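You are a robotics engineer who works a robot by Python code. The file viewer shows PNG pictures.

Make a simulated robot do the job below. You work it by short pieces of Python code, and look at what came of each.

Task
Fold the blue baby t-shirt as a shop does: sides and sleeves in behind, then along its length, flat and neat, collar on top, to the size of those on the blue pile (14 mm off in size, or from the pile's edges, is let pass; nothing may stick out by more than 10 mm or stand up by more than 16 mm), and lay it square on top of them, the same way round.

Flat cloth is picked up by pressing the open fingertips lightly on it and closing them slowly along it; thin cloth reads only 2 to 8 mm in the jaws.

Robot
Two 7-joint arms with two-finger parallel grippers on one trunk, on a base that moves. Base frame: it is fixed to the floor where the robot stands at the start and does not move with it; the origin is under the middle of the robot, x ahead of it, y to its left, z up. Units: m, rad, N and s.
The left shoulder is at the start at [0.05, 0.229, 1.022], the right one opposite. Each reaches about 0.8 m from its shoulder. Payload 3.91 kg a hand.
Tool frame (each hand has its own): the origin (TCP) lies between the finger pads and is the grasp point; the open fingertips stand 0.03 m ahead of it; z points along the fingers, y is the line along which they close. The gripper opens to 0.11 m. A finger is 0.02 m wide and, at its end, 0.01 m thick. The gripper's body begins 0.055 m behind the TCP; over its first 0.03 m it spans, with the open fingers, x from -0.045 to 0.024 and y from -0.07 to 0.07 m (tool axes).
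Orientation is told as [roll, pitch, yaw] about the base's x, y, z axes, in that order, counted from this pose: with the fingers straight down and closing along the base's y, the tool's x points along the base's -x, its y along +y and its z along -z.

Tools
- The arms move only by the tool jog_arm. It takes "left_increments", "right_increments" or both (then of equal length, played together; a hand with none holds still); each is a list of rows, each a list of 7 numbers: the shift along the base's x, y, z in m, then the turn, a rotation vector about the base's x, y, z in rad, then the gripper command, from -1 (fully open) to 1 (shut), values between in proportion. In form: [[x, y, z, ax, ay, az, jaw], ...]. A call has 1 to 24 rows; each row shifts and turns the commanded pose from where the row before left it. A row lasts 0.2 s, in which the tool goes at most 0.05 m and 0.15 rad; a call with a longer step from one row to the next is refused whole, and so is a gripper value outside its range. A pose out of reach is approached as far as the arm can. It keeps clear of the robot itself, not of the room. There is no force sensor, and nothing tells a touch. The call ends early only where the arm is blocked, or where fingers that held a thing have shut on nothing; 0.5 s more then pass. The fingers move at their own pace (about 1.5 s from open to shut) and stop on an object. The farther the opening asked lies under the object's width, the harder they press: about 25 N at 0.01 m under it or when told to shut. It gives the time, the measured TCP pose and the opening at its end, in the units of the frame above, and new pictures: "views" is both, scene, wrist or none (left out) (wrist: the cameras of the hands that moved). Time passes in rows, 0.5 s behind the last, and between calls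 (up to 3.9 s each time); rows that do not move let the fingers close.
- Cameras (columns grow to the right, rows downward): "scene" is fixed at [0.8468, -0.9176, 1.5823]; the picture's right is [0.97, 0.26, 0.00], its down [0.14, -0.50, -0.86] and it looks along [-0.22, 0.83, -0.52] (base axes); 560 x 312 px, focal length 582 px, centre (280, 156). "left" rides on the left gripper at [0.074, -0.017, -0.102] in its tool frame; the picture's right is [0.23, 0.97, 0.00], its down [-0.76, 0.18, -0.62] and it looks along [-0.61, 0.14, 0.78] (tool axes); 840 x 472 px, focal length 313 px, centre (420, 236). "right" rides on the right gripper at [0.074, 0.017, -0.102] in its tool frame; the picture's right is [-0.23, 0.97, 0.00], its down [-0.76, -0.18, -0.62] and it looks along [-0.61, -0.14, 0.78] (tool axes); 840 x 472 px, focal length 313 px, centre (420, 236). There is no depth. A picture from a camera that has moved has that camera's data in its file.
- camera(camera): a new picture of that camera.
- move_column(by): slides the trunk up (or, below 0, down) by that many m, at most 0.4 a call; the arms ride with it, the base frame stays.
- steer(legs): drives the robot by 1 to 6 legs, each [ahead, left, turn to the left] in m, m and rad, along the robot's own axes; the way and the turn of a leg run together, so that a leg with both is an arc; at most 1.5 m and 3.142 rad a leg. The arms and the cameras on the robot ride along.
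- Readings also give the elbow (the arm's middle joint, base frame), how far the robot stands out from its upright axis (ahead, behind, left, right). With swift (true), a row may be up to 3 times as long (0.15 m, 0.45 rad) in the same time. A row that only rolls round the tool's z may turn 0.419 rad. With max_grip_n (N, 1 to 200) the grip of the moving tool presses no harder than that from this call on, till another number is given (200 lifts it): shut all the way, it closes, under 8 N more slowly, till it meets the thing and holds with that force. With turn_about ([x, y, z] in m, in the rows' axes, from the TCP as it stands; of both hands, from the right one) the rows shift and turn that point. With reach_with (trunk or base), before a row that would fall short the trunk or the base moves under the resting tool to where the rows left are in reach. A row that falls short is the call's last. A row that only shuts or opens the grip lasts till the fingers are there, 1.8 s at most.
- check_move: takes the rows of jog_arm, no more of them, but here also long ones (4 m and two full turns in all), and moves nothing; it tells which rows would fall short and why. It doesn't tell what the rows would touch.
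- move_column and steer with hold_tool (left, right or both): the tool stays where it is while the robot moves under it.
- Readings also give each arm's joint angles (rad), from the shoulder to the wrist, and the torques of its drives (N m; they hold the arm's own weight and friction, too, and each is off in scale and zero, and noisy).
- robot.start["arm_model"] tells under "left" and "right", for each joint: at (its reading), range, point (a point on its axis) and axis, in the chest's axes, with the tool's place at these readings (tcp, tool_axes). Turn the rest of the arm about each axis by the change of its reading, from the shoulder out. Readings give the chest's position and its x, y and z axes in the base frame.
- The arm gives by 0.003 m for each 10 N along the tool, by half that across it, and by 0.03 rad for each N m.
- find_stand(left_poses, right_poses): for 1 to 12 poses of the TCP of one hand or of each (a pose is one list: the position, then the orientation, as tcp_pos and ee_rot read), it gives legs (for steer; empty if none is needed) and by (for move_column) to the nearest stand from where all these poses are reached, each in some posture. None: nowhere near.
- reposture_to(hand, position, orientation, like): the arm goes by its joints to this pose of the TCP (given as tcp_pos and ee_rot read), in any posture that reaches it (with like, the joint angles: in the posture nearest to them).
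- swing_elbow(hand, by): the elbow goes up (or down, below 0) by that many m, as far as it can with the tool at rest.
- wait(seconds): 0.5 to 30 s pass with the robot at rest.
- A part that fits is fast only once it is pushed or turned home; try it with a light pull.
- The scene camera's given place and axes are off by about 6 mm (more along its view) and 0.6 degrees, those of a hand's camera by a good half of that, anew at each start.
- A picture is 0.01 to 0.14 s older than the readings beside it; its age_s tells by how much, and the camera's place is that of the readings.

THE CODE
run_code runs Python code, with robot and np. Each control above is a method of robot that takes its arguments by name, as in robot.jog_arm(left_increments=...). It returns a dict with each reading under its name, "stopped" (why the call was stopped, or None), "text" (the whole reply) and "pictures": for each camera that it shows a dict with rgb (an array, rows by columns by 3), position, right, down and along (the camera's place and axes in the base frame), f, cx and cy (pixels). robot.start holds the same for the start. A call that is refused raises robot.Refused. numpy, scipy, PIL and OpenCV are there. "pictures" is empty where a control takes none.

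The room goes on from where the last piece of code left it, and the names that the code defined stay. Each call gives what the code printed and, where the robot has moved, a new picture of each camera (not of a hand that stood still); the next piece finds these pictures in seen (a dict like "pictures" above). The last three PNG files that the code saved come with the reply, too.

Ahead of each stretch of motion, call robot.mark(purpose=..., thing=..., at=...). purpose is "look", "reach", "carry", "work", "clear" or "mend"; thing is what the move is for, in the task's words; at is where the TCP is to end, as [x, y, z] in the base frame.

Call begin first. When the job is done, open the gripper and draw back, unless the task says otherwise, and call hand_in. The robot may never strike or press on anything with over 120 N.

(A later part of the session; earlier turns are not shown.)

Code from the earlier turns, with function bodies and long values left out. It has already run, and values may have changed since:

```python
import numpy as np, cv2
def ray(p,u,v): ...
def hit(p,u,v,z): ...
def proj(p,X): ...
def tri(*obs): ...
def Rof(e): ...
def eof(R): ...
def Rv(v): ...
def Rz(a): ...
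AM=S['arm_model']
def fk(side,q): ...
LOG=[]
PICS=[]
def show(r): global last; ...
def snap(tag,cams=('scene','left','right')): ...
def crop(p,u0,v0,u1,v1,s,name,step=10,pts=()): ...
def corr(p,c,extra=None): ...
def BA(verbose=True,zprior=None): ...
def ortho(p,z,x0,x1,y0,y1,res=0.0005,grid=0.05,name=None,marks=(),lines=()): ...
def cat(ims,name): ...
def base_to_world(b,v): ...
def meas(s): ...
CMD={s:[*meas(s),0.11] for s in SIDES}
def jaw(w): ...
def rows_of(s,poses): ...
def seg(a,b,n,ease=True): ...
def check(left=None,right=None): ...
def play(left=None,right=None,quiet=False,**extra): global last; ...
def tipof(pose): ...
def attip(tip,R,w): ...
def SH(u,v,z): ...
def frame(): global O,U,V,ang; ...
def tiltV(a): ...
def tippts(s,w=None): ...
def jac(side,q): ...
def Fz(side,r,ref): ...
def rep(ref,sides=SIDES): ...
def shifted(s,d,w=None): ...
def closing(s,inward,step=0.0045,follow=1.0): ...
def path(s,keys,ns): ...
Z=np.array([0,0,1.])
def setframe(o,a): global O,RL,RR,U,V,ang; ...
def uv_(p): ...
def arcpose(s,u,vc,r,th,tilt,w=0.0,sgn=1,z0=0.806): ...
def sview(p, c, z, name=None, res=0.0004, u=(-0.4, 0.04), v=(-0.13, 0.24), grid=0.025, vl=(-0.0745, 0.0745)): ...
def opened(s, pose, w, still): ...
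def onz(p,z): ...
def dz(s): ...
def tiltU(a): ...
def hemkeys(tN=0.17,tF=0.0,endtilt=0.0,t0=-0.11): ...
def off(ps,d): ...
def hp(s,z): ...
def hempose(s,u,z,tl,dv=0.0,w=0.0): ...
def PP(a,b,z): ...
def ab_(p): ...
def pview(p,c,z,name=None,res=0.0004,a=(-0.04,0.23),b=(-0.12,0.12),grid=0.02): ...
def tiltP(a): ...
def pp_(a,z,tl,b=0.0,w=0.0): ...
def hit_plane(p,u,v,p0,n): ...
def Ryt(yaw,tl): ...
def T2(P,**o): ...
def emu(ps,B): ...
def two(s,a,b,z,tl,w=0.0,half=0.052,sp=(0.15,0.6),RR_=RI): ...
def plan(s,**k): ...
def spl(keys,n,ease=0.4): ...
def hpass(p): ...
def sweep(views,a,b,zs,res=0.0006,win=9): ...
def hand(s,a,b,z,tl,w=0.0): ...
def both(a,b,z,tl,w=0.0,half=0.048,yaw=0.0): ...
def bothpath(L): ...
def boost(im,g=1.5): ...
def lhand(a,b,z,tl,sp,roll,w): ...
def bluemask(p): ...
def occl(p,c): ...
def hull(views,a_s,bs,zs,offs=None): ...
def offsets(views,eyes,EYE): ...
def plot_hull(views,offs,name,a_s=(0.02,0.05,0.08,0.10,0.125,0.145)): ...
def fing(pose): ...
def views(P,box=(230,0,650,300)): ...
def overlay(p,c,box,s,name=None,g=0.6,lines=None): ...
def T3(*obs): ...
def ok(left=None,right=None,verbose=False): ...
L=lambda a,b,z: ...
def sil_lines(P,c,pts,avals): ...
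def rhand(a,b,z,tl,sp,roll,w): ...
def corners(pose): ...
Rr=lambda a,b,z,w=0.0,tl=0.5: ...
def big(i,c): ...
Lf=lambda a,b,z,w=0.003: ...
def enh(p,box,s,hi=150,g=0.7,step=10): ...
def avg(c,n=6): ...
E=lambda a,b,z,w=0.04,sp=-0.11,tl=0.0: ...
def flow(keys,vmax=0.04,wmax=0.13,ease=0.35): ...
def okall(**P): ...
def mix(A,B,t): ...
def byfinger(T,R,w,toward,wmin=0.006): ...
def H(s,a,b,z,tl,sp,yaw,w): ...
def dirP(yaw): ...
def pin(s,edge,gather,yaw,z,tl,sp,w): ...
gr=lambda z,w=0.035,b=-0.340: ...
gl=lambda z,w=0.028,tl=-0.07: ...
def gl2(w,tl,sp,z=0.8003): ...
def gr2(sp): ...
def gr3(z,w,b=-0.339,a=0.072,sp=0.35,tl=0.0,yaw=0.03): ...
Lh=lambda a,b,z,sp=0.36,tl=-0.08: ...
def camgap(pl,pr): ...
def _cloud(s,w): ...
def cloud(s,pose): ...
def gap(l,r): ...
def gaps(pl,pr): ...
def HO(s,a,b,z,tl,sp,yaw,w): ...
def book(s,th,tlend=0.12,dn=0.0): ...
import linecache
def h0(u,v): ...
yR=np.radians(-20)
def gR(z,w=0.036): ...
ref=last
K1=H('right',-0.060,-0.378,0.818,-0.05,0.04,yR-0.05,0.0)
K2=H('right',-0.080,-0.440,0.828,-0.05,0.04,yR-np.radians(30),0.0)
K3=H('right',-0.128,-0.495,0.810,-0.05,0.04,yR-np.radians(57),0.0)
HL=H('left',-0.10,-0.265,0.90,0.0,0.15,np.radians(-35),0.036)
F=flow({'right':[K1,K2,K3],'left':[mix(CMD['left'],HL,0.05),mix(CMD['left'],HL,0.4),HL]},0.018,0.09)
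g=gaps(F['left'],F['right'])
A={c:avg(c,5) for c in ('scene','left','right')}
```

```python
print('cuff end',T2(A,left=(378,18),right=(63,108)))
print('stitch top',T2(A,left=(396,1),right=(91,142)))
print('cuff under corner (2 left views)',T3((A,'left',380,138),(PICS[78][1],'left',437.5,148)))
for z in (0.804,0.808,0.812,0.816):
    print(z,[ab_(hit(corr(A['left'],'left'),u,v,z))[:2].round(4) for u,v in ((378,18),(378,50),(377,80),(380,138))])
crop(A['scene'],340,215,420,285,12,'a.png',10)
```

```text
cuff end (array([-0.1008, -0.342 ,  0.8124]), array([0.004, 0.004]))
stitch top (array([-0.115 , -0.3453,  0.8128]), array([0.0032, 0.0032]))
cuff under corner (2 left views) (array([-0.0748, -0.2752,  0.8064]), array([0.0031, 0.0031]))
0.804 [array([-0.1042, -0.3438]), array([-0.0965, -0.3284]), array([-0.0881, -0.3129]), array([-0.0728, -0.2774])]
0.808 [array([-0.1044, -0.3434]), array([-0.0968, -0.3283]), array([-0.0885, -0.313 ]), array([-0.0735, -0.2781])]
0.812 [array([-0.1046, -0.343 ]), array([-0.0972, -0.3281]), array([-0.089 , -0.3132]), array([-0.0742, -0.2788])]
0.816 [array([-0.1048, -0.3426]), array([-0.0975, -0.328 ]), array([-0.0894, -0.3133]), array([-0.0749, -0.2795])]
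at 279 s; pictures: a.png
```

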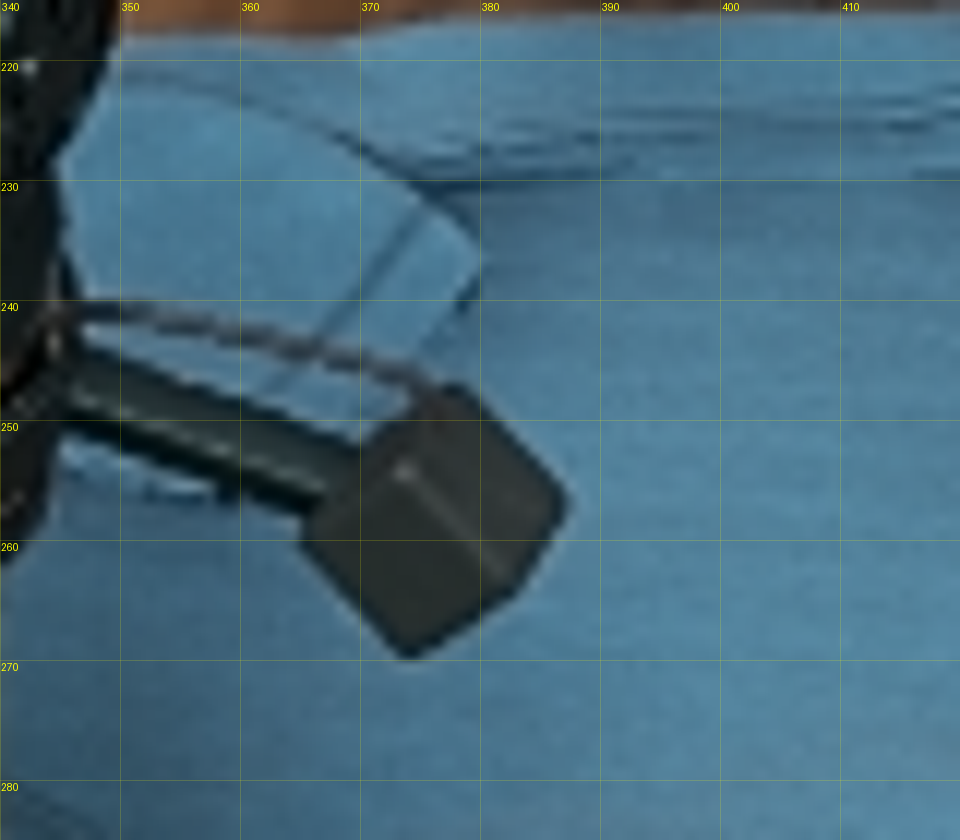

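```python
yL=np.radians(-25)
def gL(z,w=0.036): return pin('left',(-0.0945,-0.323),0.025,yL,z,0.02,0.03,w)
print(fing(gL(0.801)))
K3b=H('right',-0.128,-0.495,0.810,-0.30,0.04,yR-np.radians(57),0.0)
for k in (CMD['right'],K3b): print(gap(gL(0.80),k))
F=flow({'left':[gL(0.83),gL(0.815)],'right':[mix(CMD['right'],K3b,0.85),K3b]},0.02,0.06)
F['left']+=seg(gL(0.815),gL(0.8025),3); F['right']+=[K3b]*3
print(gaps(F['left'],F['right']),okall(**F))
```

```text
[array([-0.08  , -0.3298,  0.8019]), array([-0.1217, -0.3103,  0.801 ])]
0.013028254209428826
0.039917710025361375
[0.1   0.08  0.06  0.048 0.044 0.044 0.043 0.042 0.041] True
at 279 s; pictures: scene
```

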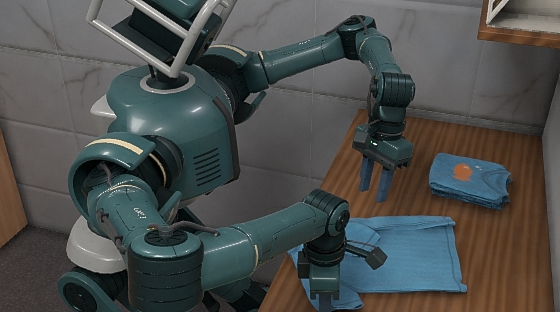

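```python
robot.mark(purpose='mend',thing='left sleeve of the blue baby t-shirt (pinch it to open it)',at=[float(x) for x in gL(0.80)[0]])
play(**F)
ref=last; rep(ref,('left',))
P=snap('on left cuff')
cat([crop(P['left'],320,60,540,290,4,None,0),crop(P['right'],0,40,220,270,4,None,0)],'a.png')
```

```text
t 281.6 stopped None base [0.3571, -0.0106, -0.061] chest [0.3571, -0.01, 1.0215] out [0.5, 0.3, 0.36, 0.54]
left [0.7736, -0.028, 0.8346] [-0.022, 0.031, 1.075] w 0.0367 elb [0.72, 0.2682, 1.0881]
   q [1.81, 0.291, -1.836, 1.74, -1.372, 1.306, -0.611] tau [12.91, -0.08, 5.06, -2.45, -0.15, 0.08, 0.07]
right [0.7371, -0.2097, 0.8383] [-0.297, 0.044, -2.975] w 0.0024 elb [0.558, -0.5, 1.075]
   q [1.904, 0.983, -1.972, 2.07, -1.278, 1.136, 0.747] tau [7.47, -3.1, 8.24, -1.16, 0.18, -0.1, 0.1]
left meas-cmd [-0.0002 -0.0009  0.0017] [-0.002 -0.001 -0.001]
right meas-cmd [ 0.0001  0.0005 -0.0003] [-0.002 -0.006  0.009]
left tip z cmd 0.8030 meas 0.8046 d [-0.0002 -0.0009  0.0017] Fz -0.0 [12.91, -0.08, 5.06, -2.45, -0.15, 0.08, 0.07] w 0.0367
at 282 s; pictures: scene, right, left, a.png
```

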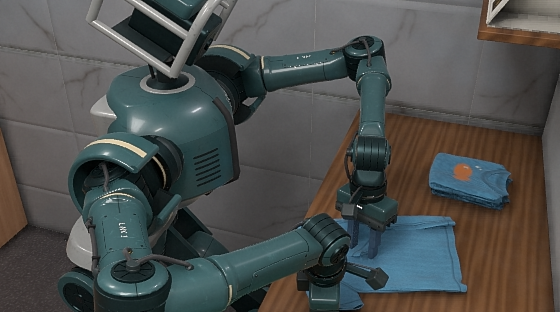

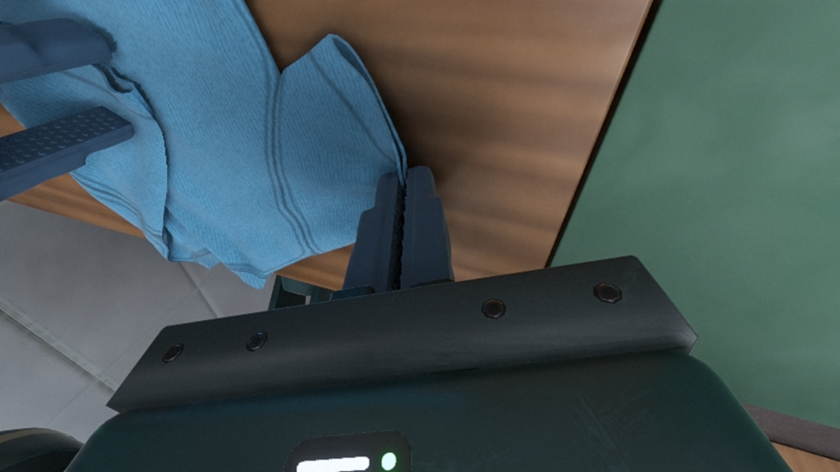

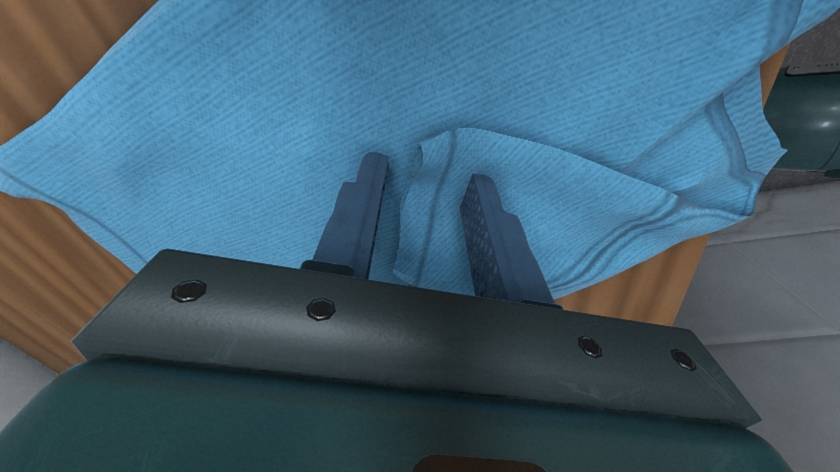

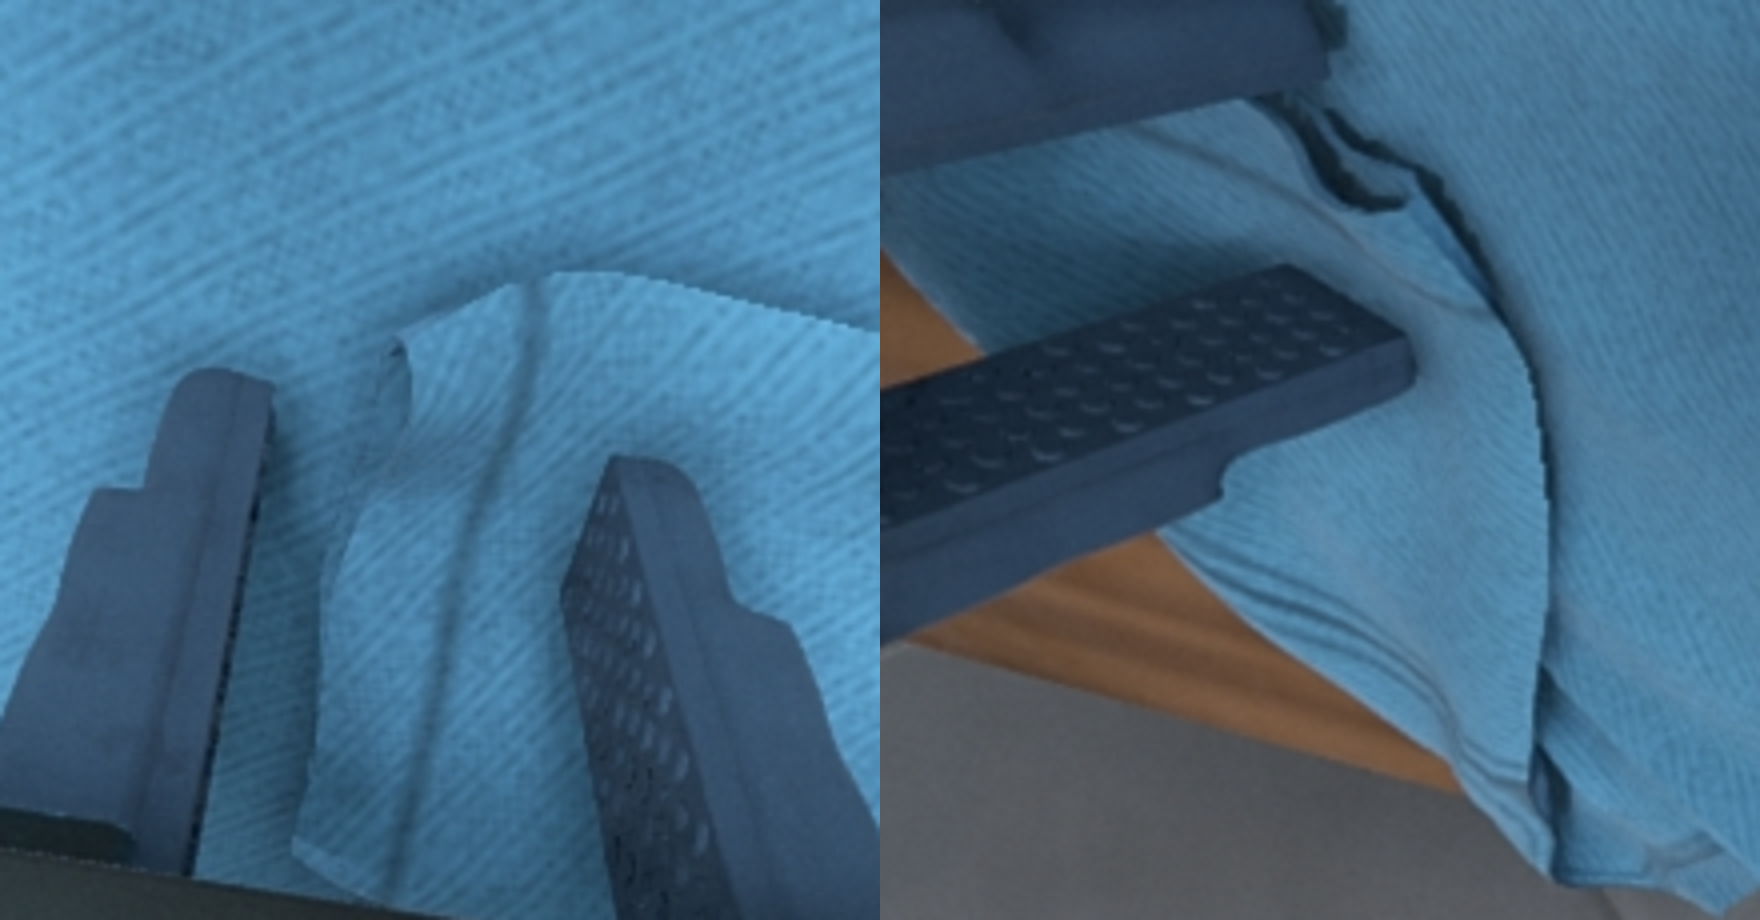

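```python
play(left=[shifted('left',-Z*0.0022)],quiet=True); rep(ref,('left',))
P=snap('on left cuff 2',('left','right'))
cat([crop(P['left'],320,60,540,290,4,None,0),crop(P['right'],0,0,220,230,4,None,0)],'a.png')
```

```text
left tip z cmd 0.8008 meas 0.8025 d [-0.0003 -0.001   0.0018] Fz -0.3 [13.07, -0.01, 5.18, -2.27, -0.1, 0.1, 0.13] w 0.0367
at 282 s; pictures: scene, a.png
```

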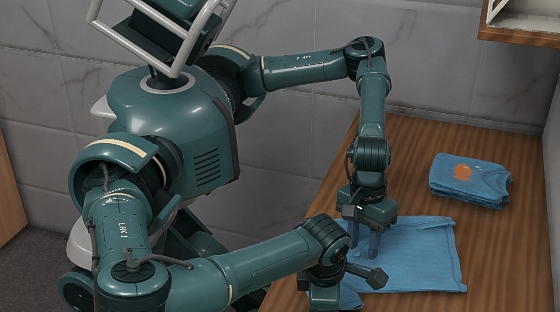

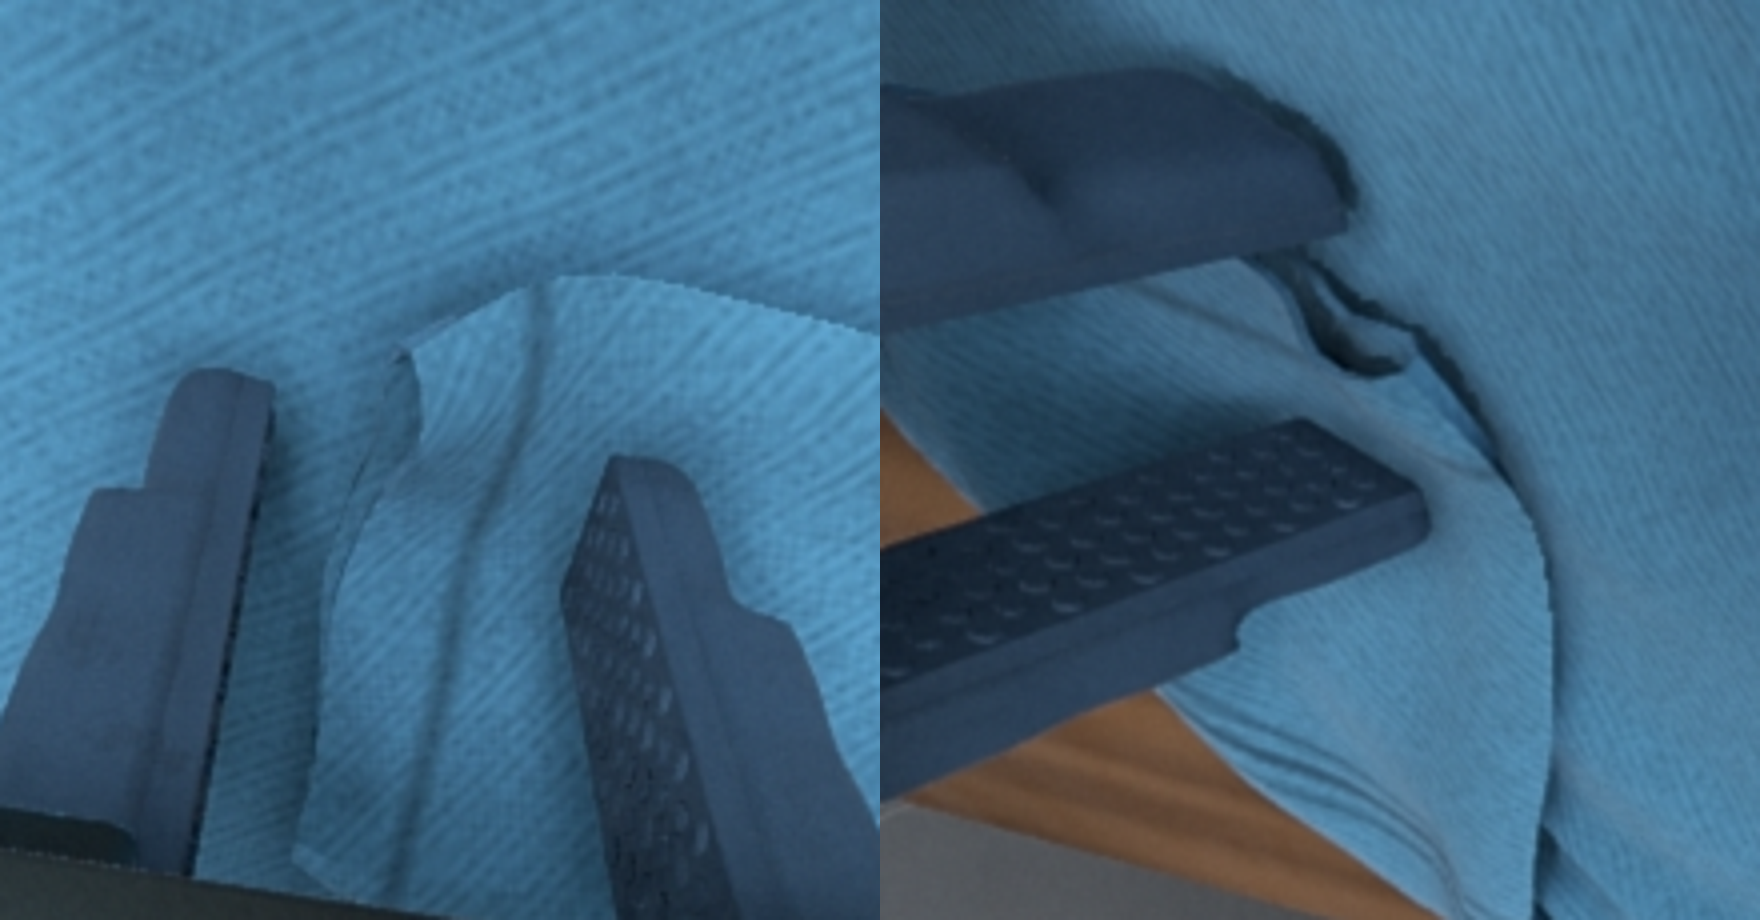

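```python
pl=closing('left',-dirP(yL),follow=0.5)
for p in pl: p[0]=p[0]-Z*0.0005
play(left=pl,quiet=True); rep(ref,('left',))
P=snap('pinch left cuff',('left','right'))
cat([crop(P['left'],320,60,540,290,4,None,0),crop(P['right'],0,0,220,230,4,None,0)],'a.png')
```

```text
left tip z cmd 0.8003 meas 0.8022 d [-0.0001 -0.0006  0.002 ] Fz -0.2 [13.0, 0.31, 5.2, -1.99, -0.01, 0.21, 0.11] w 0.0046
at 289 s; pictures: scene, left, a.png
```

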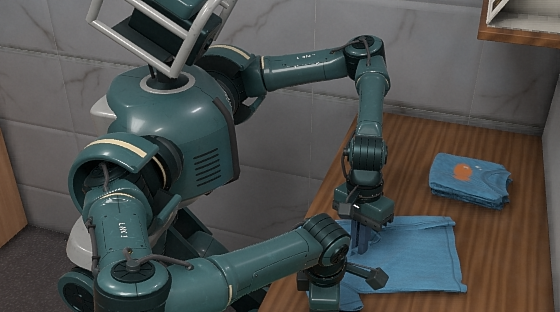

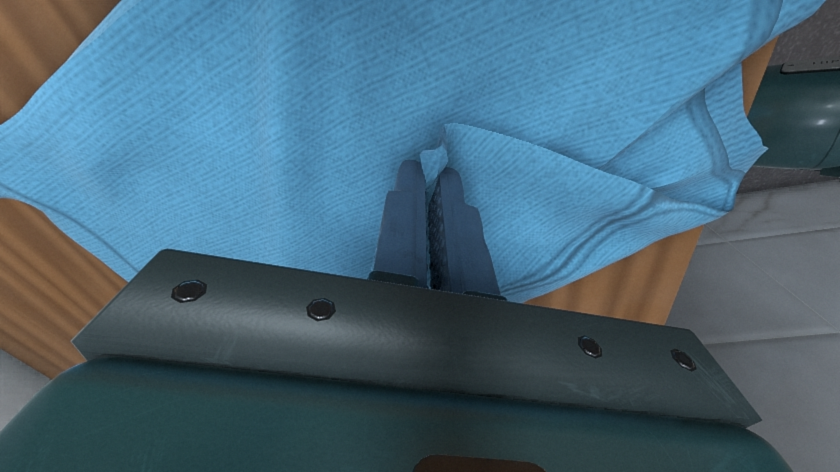

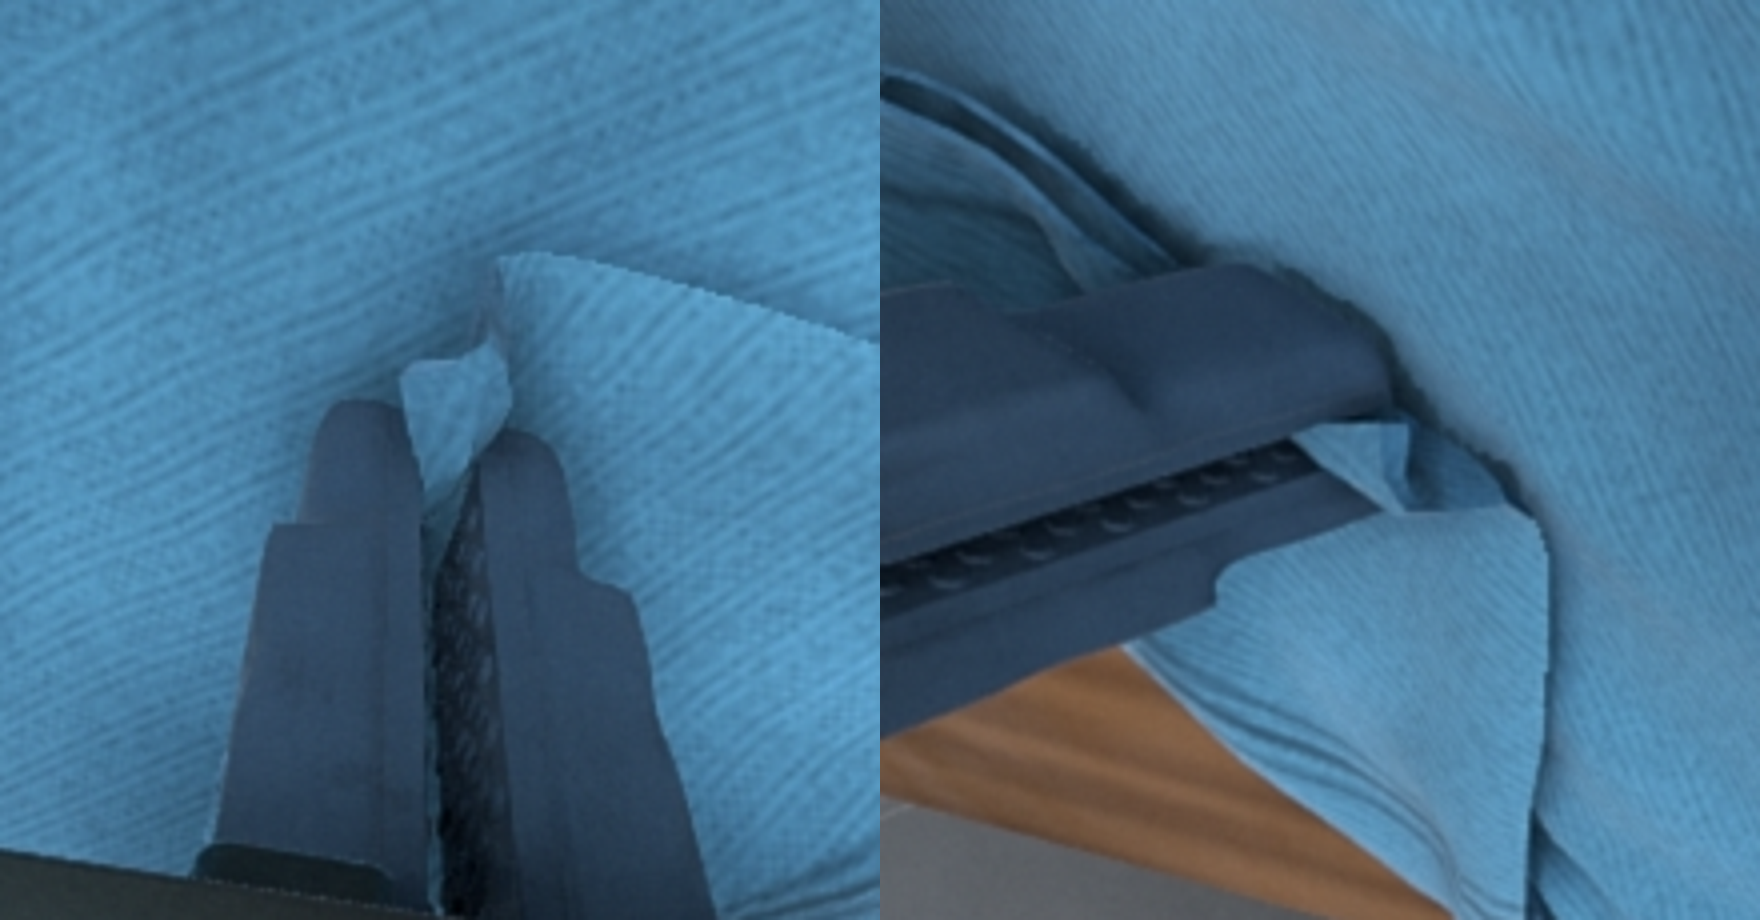

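```python
print(ab_(tipof(CMD['left'])))
def HLs(a,b,z,tl,yaw,w=0.0,sp=0.03): return H('left',a,b,z,tl,sp,np.radians(yaw),w)
def HRs(a,b,z,tl,yaw,w=0.0,sp=0.04): return H('right',a,b,z,tl,sp,np.radians(yaw),w)
KL=[HLs(-0.111,-0.312,0.835,0.03,-28),HLs(-0.128,-0.272,0.875,0.1,-45),HLs(-0.155,-0.205,0.885,0.25,-70),HLs(-0.175,-0.145,0.86,0.4,-92),HLs(-0.183,-0.110,0.84,0.5,-100)]
R0_=CMD['right']
KR=[mix(R0_,HRs(-0.133,-0.492,0.84,-0.35,-78),t) for t in (0.02,0.1,0.35,0.7,1)]
F=flow({'left':KL,'right':KR},0.022,0.11)
print(len(F['left']),gaps(F['left'],F['right']))
dnL=HLs(-0.183,-0.110,0.806,0.55,-100); dnR=HRs(-0.133,-0.492,0.808,-0.3,-78)
print(okall(left=F['left']+[dnL],right=F['right']+[dnR]))
print(np.linalg.norm(tipof(KL[-1])-tipof(KR[-1])))
```

```text
[-0.1079 -0.3168  0.8003]
15 [0.051 0.06  0.078 0.106 0.127 0.145 0.165 0.188 0.211 0.234 0.252 0.266 0.282 0.297 0.312]
True
0.38525835487371324
at 289 s; pictures: scene
```

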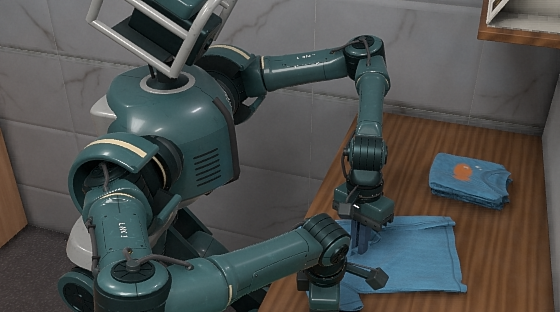

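```python
KL[-1]=HLs(-0.183,-0.116,0.84,0.5,-100)
F=flow({'left':KL,'right':KR},0.02,0.10)
robot.mark(purpose='mend',thing='blue baby t-shirt (open the left sleeve and draw the shoulders flat)',at=[float(x) for x in KL[-1][0]])
if okall(**F):
    play(**F)
    P=snap('sleeves spread')
    pview(P['scene'],'scene',0.806,'a.png',0.0005,(-0.30,0.14),(-0.56,-0.05))
```

```text
t 293.0 stopped None base [0.3571, -0.0106, -0.061] chest [0.3571, -0.01, 1.0213] out [0.49, 0.3, 0.59, 0.55]
left [0.7081, 0.1934, 0.8673] [-0.498, 0.026, -0.251] w 0.0032 elb [0.5349, 0.505, 1.03]
   q [1.67, 1.319, -1.634, 2.169, -1.115, 1.306, -2.531] tau [7.83, -1.05, 5.1, -1.46, 0.41, 0.14, 0.07]
right [0.7322, -0.2074, 0.868] [-0.351, 0.042, -2.993] w 0.0024 elb [0.546, -0.5051, 1.0829]
   q [1.965, 1.014, -1.953, 2.08, -1.18, 1.161, 0.737] tau [7.59, -3.61, 8.57, -1.85, 0.15, -0.14, 0.02]
left meas-cmd [ 0.0003 -0.0006  0.001 ] [ 0.002 -0.001 -0.005]
right meas-cmd [-0.0001  0.001  -0.0002] [ 0.001 -0.004  0.011]
at 294 s; pictures: scene, right, left, a.png
```

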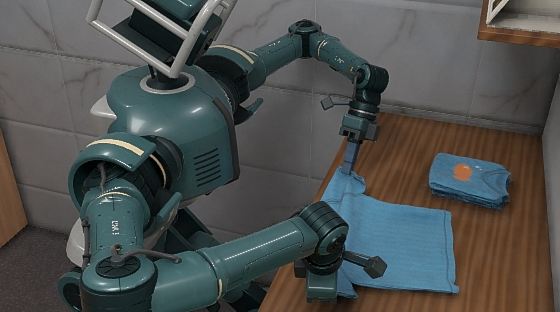

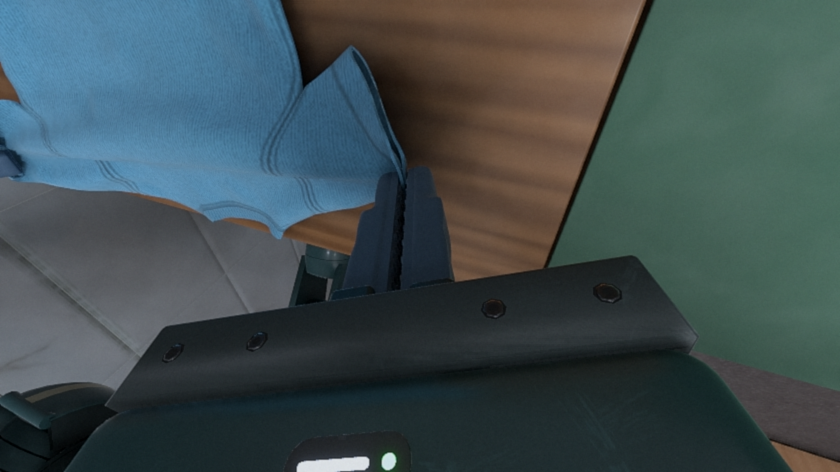

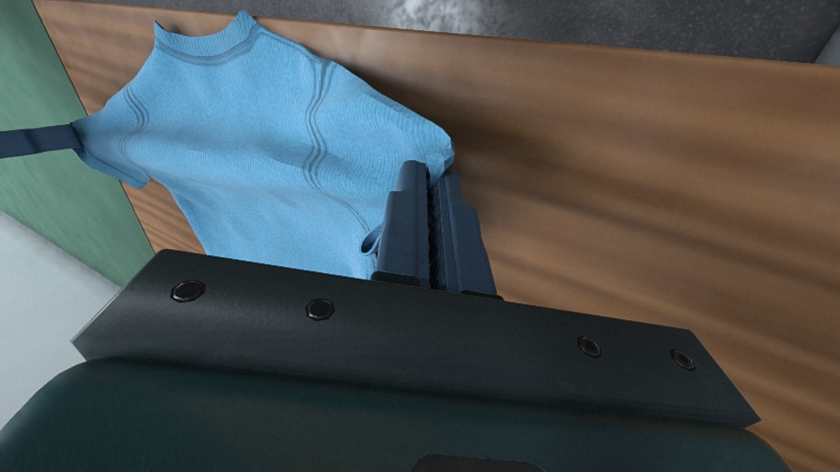

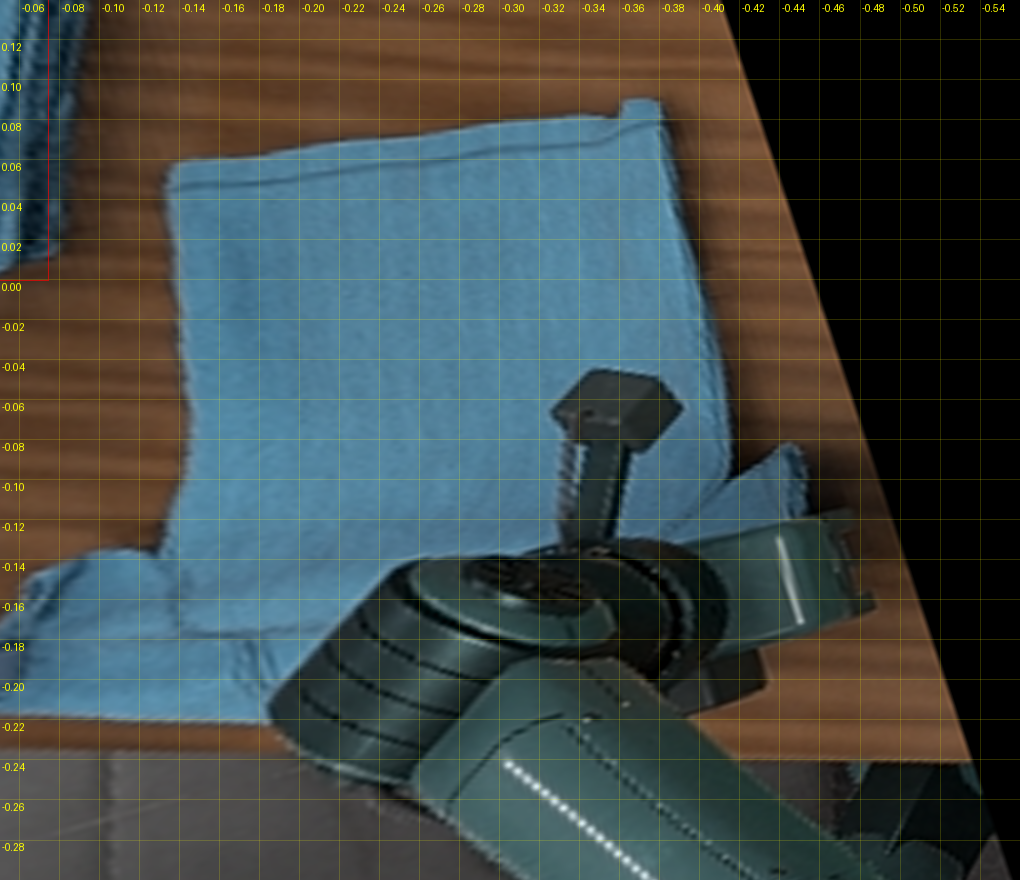

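```python
seenb=[]
for r in LOG:
    b=tuple(np.round(r['robot x, y, heading'],3))+(round(r['chest position'][2],2),)
    if not seenb or np.abs(np.array(b)-np.array(seenb[-1][0])).max()>0.01: seenb.append((b,r['t'],r['stands out'],r['stopped']))
for x in seenb: print(x)
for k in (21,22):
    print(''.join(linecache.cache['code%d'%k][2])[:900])
print(last['text'])
q=last['left_joint angles']; p,R,pts=fk('left',q); print(np.linalg.norm(np.diff(pts,axis=0),axis=1), np.linalg.norm(p-pts[-1]))
print(AM['left']['range'],AM['right']['range'])
```

```text
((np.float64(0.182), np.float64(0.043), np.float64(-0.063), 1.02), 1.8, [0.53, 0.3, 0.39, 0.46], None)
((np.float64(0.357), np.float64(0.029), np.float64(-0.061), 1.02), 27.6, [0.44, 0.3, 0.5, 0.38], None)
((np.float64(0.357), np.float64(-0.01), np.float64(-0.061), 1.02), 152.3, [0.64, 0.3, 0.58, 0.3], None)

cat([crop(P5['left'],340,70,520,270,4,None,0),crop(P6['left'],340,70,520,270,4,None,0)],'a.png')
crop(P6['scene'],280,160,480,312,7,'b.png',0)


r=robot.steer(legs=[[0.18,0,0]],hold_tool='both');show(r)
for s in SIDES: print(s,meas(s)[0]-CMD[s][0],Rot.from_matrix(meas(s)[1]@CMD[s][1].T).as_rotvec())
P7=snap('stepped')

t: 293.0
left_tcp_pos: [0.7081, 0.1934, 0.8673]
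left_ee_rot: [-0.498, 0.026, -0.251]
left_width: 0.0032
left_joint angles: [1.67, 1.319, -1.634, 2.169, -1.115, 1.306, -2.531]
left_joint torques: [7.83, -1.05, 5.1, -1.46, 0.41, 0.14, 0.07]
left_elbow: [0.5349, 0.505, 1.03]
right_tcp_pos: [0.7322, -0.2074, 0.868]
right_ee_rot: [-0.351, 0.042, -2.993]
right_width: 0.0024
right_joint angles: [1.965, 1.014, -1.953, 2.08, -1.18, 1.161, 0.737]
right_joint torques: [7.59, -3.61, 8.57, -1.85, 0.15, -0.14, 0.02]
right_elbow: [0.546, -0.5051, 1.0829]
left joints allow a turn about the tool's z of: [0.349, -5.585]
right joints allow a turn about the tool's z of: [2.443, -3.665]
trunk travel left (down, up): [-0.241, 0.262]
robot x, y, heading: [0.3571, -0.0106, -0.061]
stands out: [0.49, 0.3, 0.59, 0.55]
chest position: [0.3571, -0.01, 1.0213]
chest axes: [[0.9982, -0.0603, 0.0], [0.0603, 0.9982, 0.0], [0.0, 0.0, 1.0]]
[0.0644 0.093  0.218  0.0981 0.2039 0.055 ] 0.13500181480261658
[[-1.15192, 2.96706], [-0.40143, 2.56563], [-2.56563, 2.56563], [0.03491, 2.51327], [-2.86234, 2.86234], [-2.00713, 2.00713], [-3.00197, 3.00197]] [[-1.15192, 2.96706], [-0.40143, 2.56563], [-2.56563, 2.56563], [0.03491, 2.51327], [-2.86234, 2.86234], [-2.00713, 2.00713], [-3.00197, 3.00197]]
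at 294 s; pictures: none, as the robot has not moved
```

```python
P=PICS[-1][1]
dL=HLs(-0.190,-0.114,0.803,0.55,-100); dR=HRs(-0.141,-0.494,0.806,-0.25,-80)
F1_=flow({'left':[dL],'right':[dR]},0.012,0.05)
inw=dirP(np.radians(-100))
def opened(pose,w,still):
    p,R,_=pose;y=R[:,1]*np.sign(R[:,1]@still)
    return [p-y*(w-0.004)/2,R,w]
oL=opened(dL,0.016,inw)
print('tips',fing(dL),fing(oL))
```

```text
tips [array([-0.1907, -0.1182,  0.8056]), array([-0.1893, -0.1098,  0.8004])] [array([-0.191 , -0.1199,  0.8067]), array([-0.1872, -0.098 ,  0.7931])]
at 294 s; pictures: none, as the robot has not moved
```

```python
outw=-inw
Rl=HLs(0,0,0,0.5,-100)[1]
dL=byfinger(PP(-0.189,-0.110,0.804),Rl,0.0,outw,0.004)
oL=byfinger(PP(-0.189,-0.108,0.804),Rl,0.02,outw,0.004)
bL=byfinger(PP(-0.183,-0.072,0.803),HLs(0,0,0,0.2,-100)[1],0.02,outw,0.004)
uL_=HLs(-0.16,-0.09,0.86,0.15,-85,0.025)
print(fing(dL),fing(oL),fing(bL))
# right hem corner (scene, z 0.806)
Sx=corr(P['scene'],'scene')
crop(P['scene'],425,262,485,308,14,'a.png',5)
yH=np.radians(98)
def LH(a,b,z,tl,fw,yaw,w):
    """left hand, closing along yaw; tl: fingers lean toward dir(yaw); fw: fingers lean toward the wall"""
    return attip(PP(a,b,z),tiltP(fw)@H('left',0,0,0,tl,0,yaw,w)[1],w)
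hov=LH(0.065,-0.372,0.86,0.03,0.15,yH,0.036)
mids=[H('left',-0.08,-0.16,0.90,0.0,0.15,np.radians(-30),0.03),H('left',0.02,-0.28,0.90,0.05,0.1,np.radians(40),0.036)]
F2=flow({'left':[dL,oL,bL,uL_]+mids+[hov]},0.04,0.14)
print(len(F2['left']),okall(**F2),ok(left=[dL,oL,bL,uL_]+mids+[hov,LH(0.065,-0.372,0.80,0.03,0.15,yH,0.036)]))
print(gaps(F2['left'][-12:],[dR]*12))
```

```text
[array([-0.1908, -0.1204,  0.8098]), array([-0.1893, -0.1117,  0.805 ])] [array([-0.1936, -0.1339,  0.8184]), array([-0.189, -0.108,  0.804])] [array([-0.1881, -0.101 ,  0.809 ]), array([-0.183, -0.072,  0.803])]
32 True True
[0.169 0.159 0.154 0.15  0.139 0.129 0.123 0.12  0.108 0.1   0.094 0.09 ]
at 295 s; pictures: scene, a.png
```

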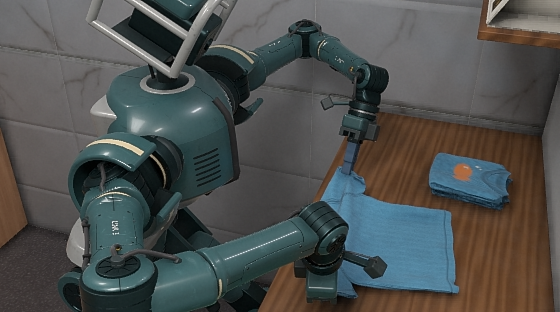

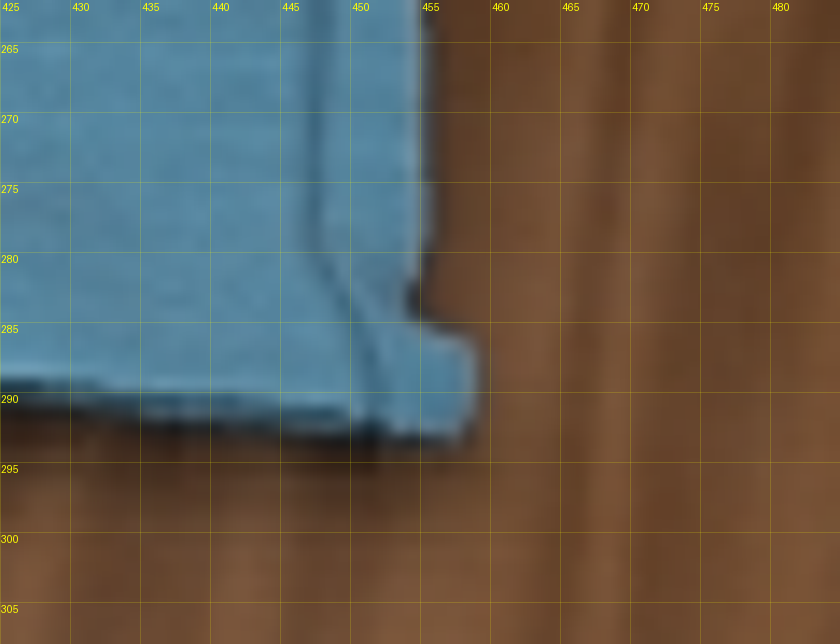

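```python
robot.mark(purpose='mend',thing='blue baby t-shirt (lay it down flat)',at=[float(x) for x in dL[0]])
Fa=flow({'left':[dL],'right':[dR]},0.012,0.05)
pl=Fa['left']+[mix(dL,oL,0.5),oL,oL]; pr=Fa['right']+[dR]*3
if okall(left=pl,right=pr):
    play(pl,pr,quiet=True)
    robot.mark(purpose='reach',thing='right hem corner of the blue baby t-shirt',at=[float(x) for x in hov[0]])
    Fb=flow({'left':[bL]},0.012,0.08,0.1)
    sv=list(CMD['left']);CMD['left']=bL
    Fc=flow({'left':[uL_]+mids+[hov]},0.04,0.14,0.2);CMD['left']=sv
    pl=Fb['left']+Fc['left']
    print(len(pl))
    if okall(left=pl):
        k=len(pl)-9
        play(left=pl[:k],quiet=True); Pm=snap('flat, on the way')
        play(left=pl[k:]); P=snap('above right hem')
        cat([pview(Pm['scene'],'scene',0.805,None,0.0006,(-0.30,0.14),(-0.56,-0.05)),pview(P['left'],'left',0.805,None,0.0006,(-0.30,0.14),(-0.56,-0.05))],'a.png')
```

```text
30
t 303.0 stopped None base [0.3571, -0.0106, -0.061] chest [0.3572, -0.01, 1.0216] out [0.66, 0.3, 0.3, 0.54]
left [0.9325, -0.0913, 0.8902] [-0.007, 0.147, -3.058] w 0.0353 elb [0.712, 0.1352, 1.0941]
   q [1.833, -0.143, -1.92, 0.796, -1.244, 1.421, 1.033] tau [15.8, 1.82, 3.12, -3.22, -0.18, 0.06, 0.14]
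right [0.7234, -0.2065, 0.835] [-0.256, 0.046, -3.021] w 0.0024 elb [0.556, -0.4989, 1.0811]
   q [1.937, 0.979, -2.011, 2.14, -1.337, 1.124, 0.874] tau [6.79, -2.16, 8.42, -1.42, 0.07, -0.12, 0.02]
left meas-cmd [ 0.0004 -0.001   0.0005] [-0.002  0.001 -0.   ]
at 303 s; pictures: scene, right, left, a.png
```

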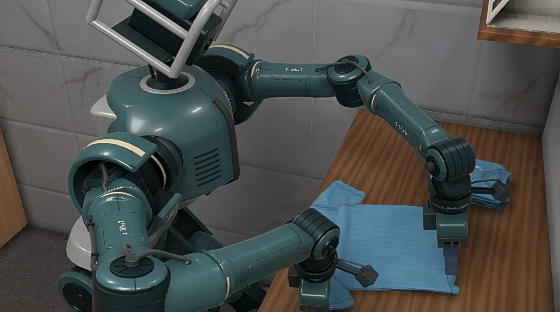

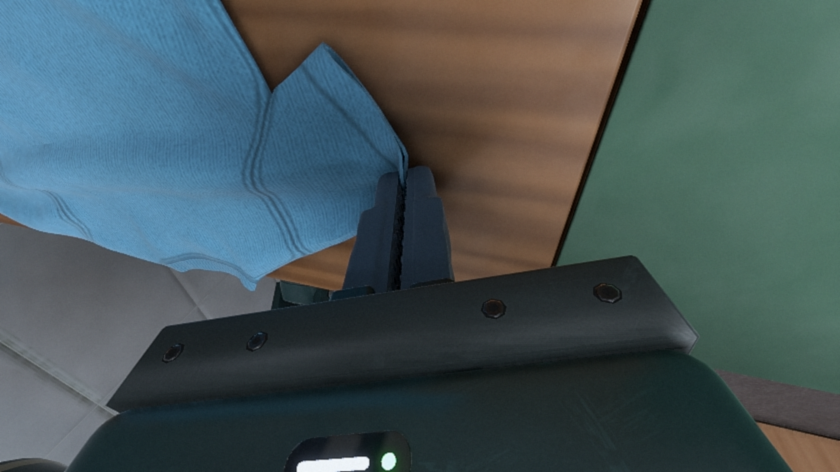

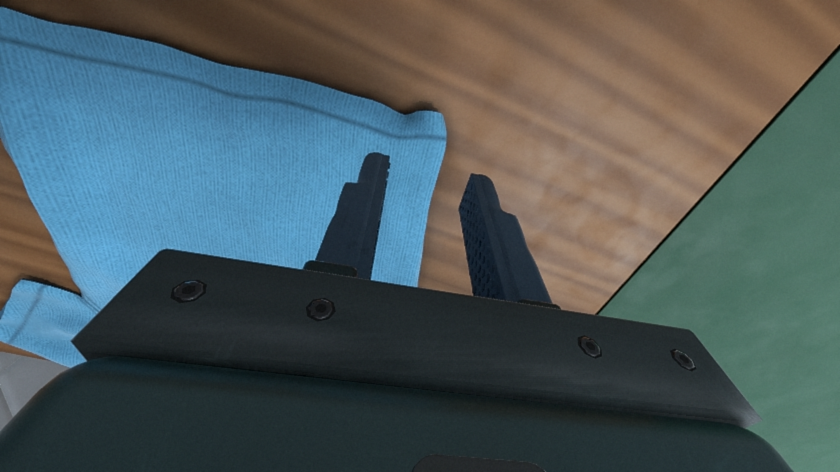

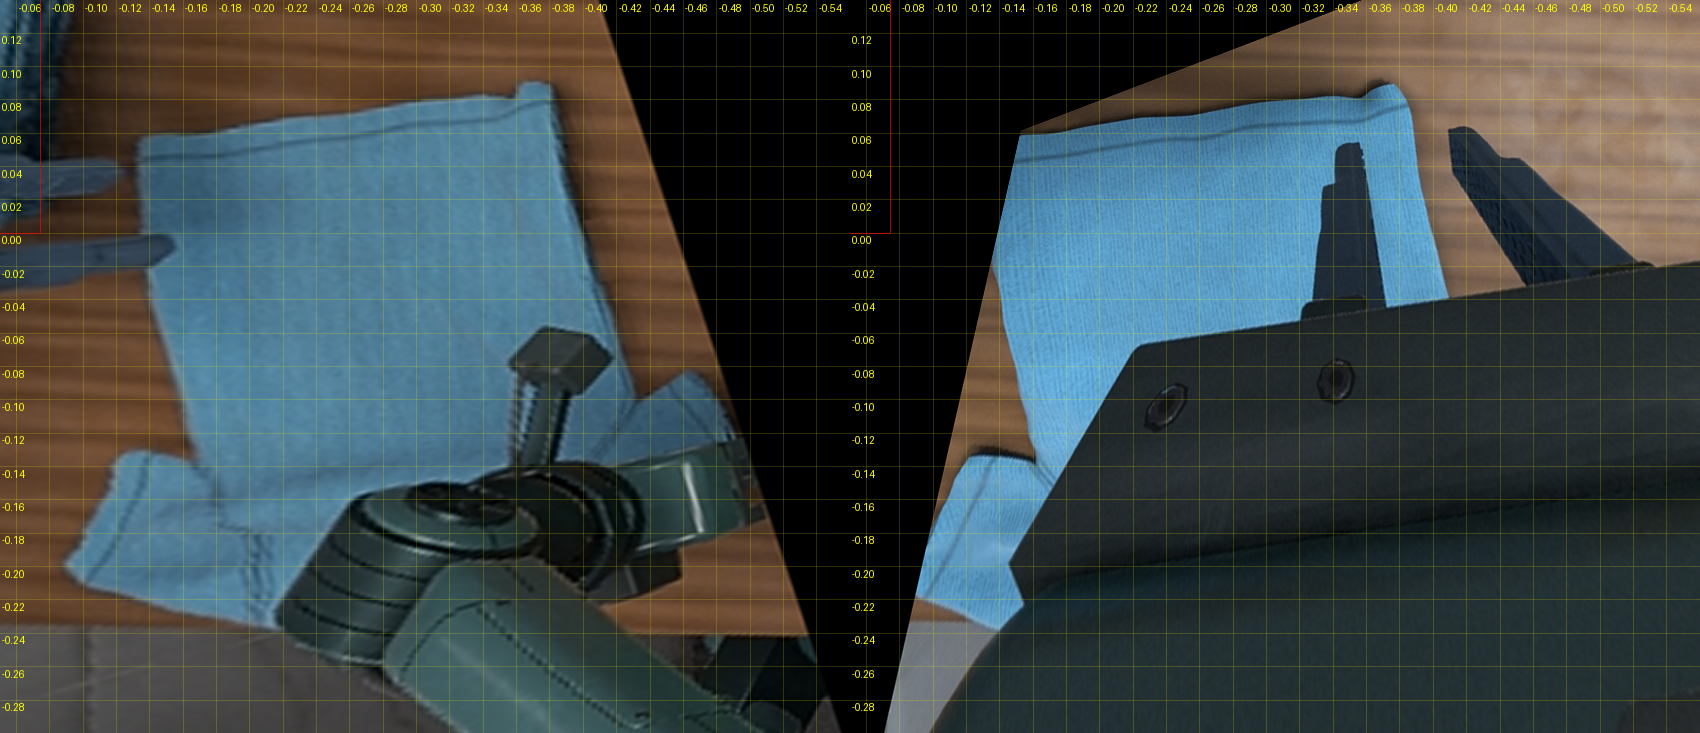

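```python
A={c:avg(c,5) for c in ('scene','left')}; PICS.append(('above right hem avg',A))
cat([crop(A['left'],330,70,480,220,6,None,10),pview(A['left'],'left',0.803,None,0.00015,(0.0,0.12),(-0.42,-0.31),0.01)],'a.png')
print(T2(A,left=(441,112),scene=(458.5,291)))
```

```text
(array([ 0.0901, -0.3754,  0.8076]), array([0.0003, 0.0003]))
at 303 s; pictures: a.png
```

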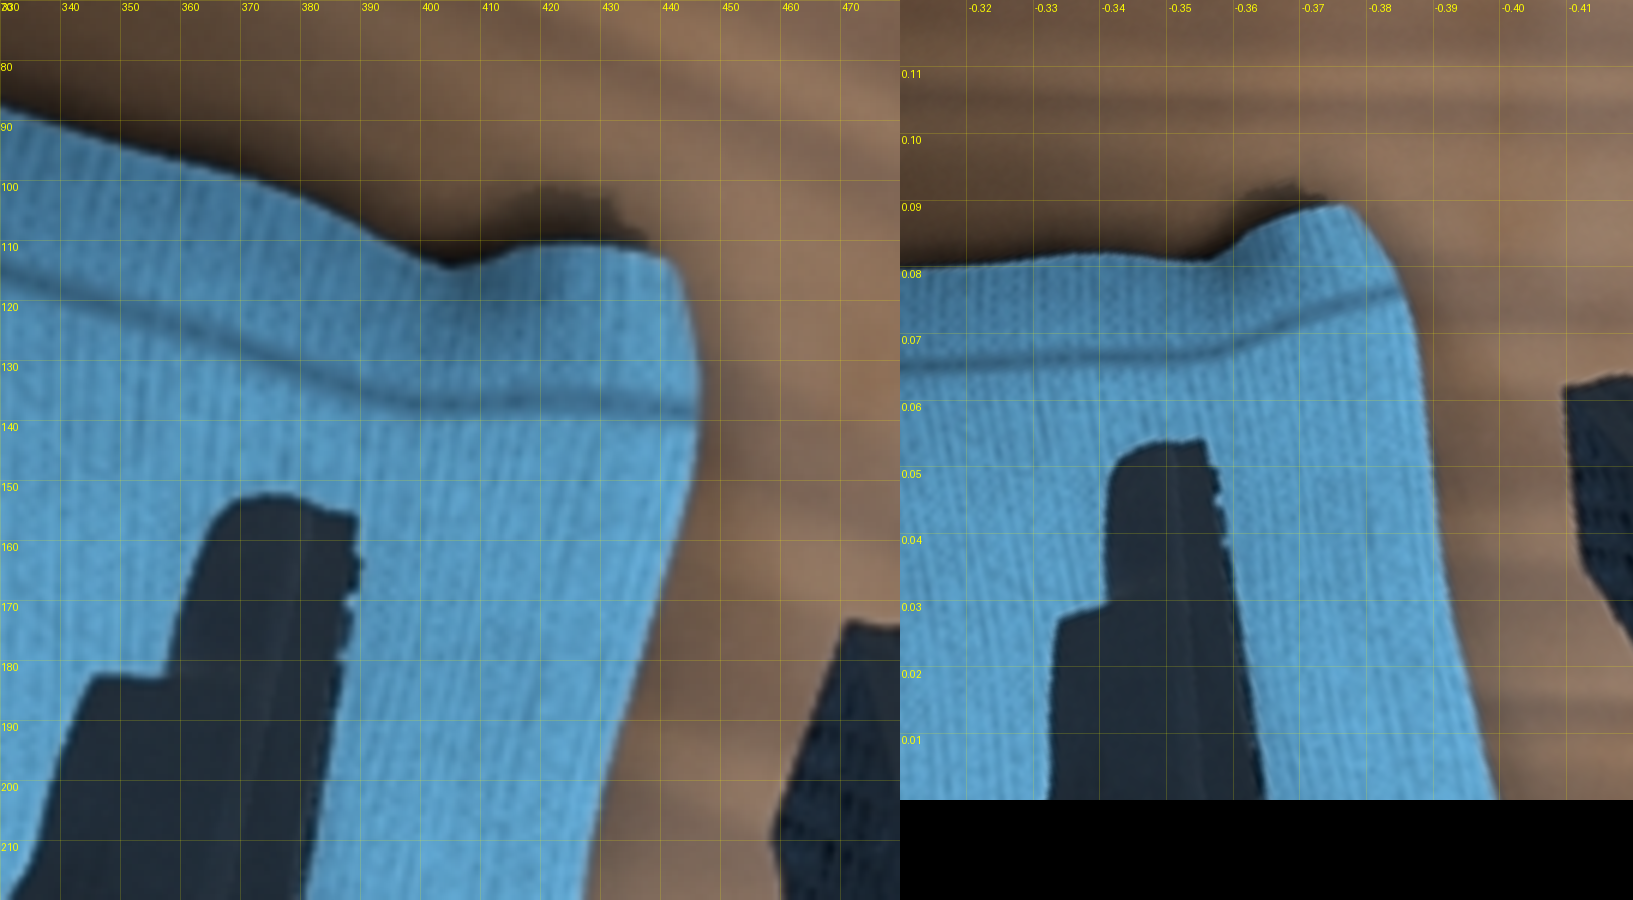

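```python
yH=np.radians(100)
def gH(z,fw=0.07,w=0.036):
    R=LH(0,0,0,0.045,fw,yH,w)[1]
    T=PP(0.060,-0.388,z)+dirP(yH)*(0.023+0.005)
    return byfinger(T,R,w,dirP(yH),0.004)
print(fing(gH(0.80)))
pl=flow({'left':[gH(0.825),gH(0.812)]},0.02,0.06)['left']+seg(gH(0.812),gH(0.7995),3)
if okall(left=pl+[gH(0.795)]):
    play(left=pl); ref=last; rep(ref,('left',))
    P=snap('on right hem',('left','scene')); crop(P['left'],320,60,540,290,4,'a.png',0)
```

```text
[array([ 0.0551, -0.3604,  0.8   ]), array([ 0.0632, -0.4057,  0.7985])]
t 304.7 stopped None base [0.357, -0.0106, -0.061] chest [0.357, -0.01, 1.0216] out [0.67, 0.3, 0.3, 0.54]
left [0.9282, -0.1024, 0.8304] [-0.033, 0.066, -3.024] w 0.035 elb [0.7099, 0.1059, 1.051]
   q [1.695, -0.241, -1.948, 0.62, -1.243, 1.431, 0.998] tau [15.51, 1.09, 2.24, -2.6, -0.12, 0.21, 0.17]
right [0.7234, -0.2065, 0.8351] [-0.256, 0.046, -3.021] w 0.0024 elb [0.556, -0.4989, 1.0811]
   q [1.937, 0.979, -2.011, 2.14, -1.337, 1.124, 0.874] tau [6.54, -2.58, 8.1, -0.98, 0.06, -0.12, 0.03]
left meas-cmd [ 0.0001 -0.0009  0.0017] [-0.     0.003  0.   ]
left tip z cmd 0.7987 meas 0.8005 d [ 0.0001 -0.0009  0.0017] Fz -0.0 [15.51, 1.09, 2.24, -2.6, -0.12, 0.21, 0.17] w 0.035
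at 305 s; pictures: scene, left, a.png
```

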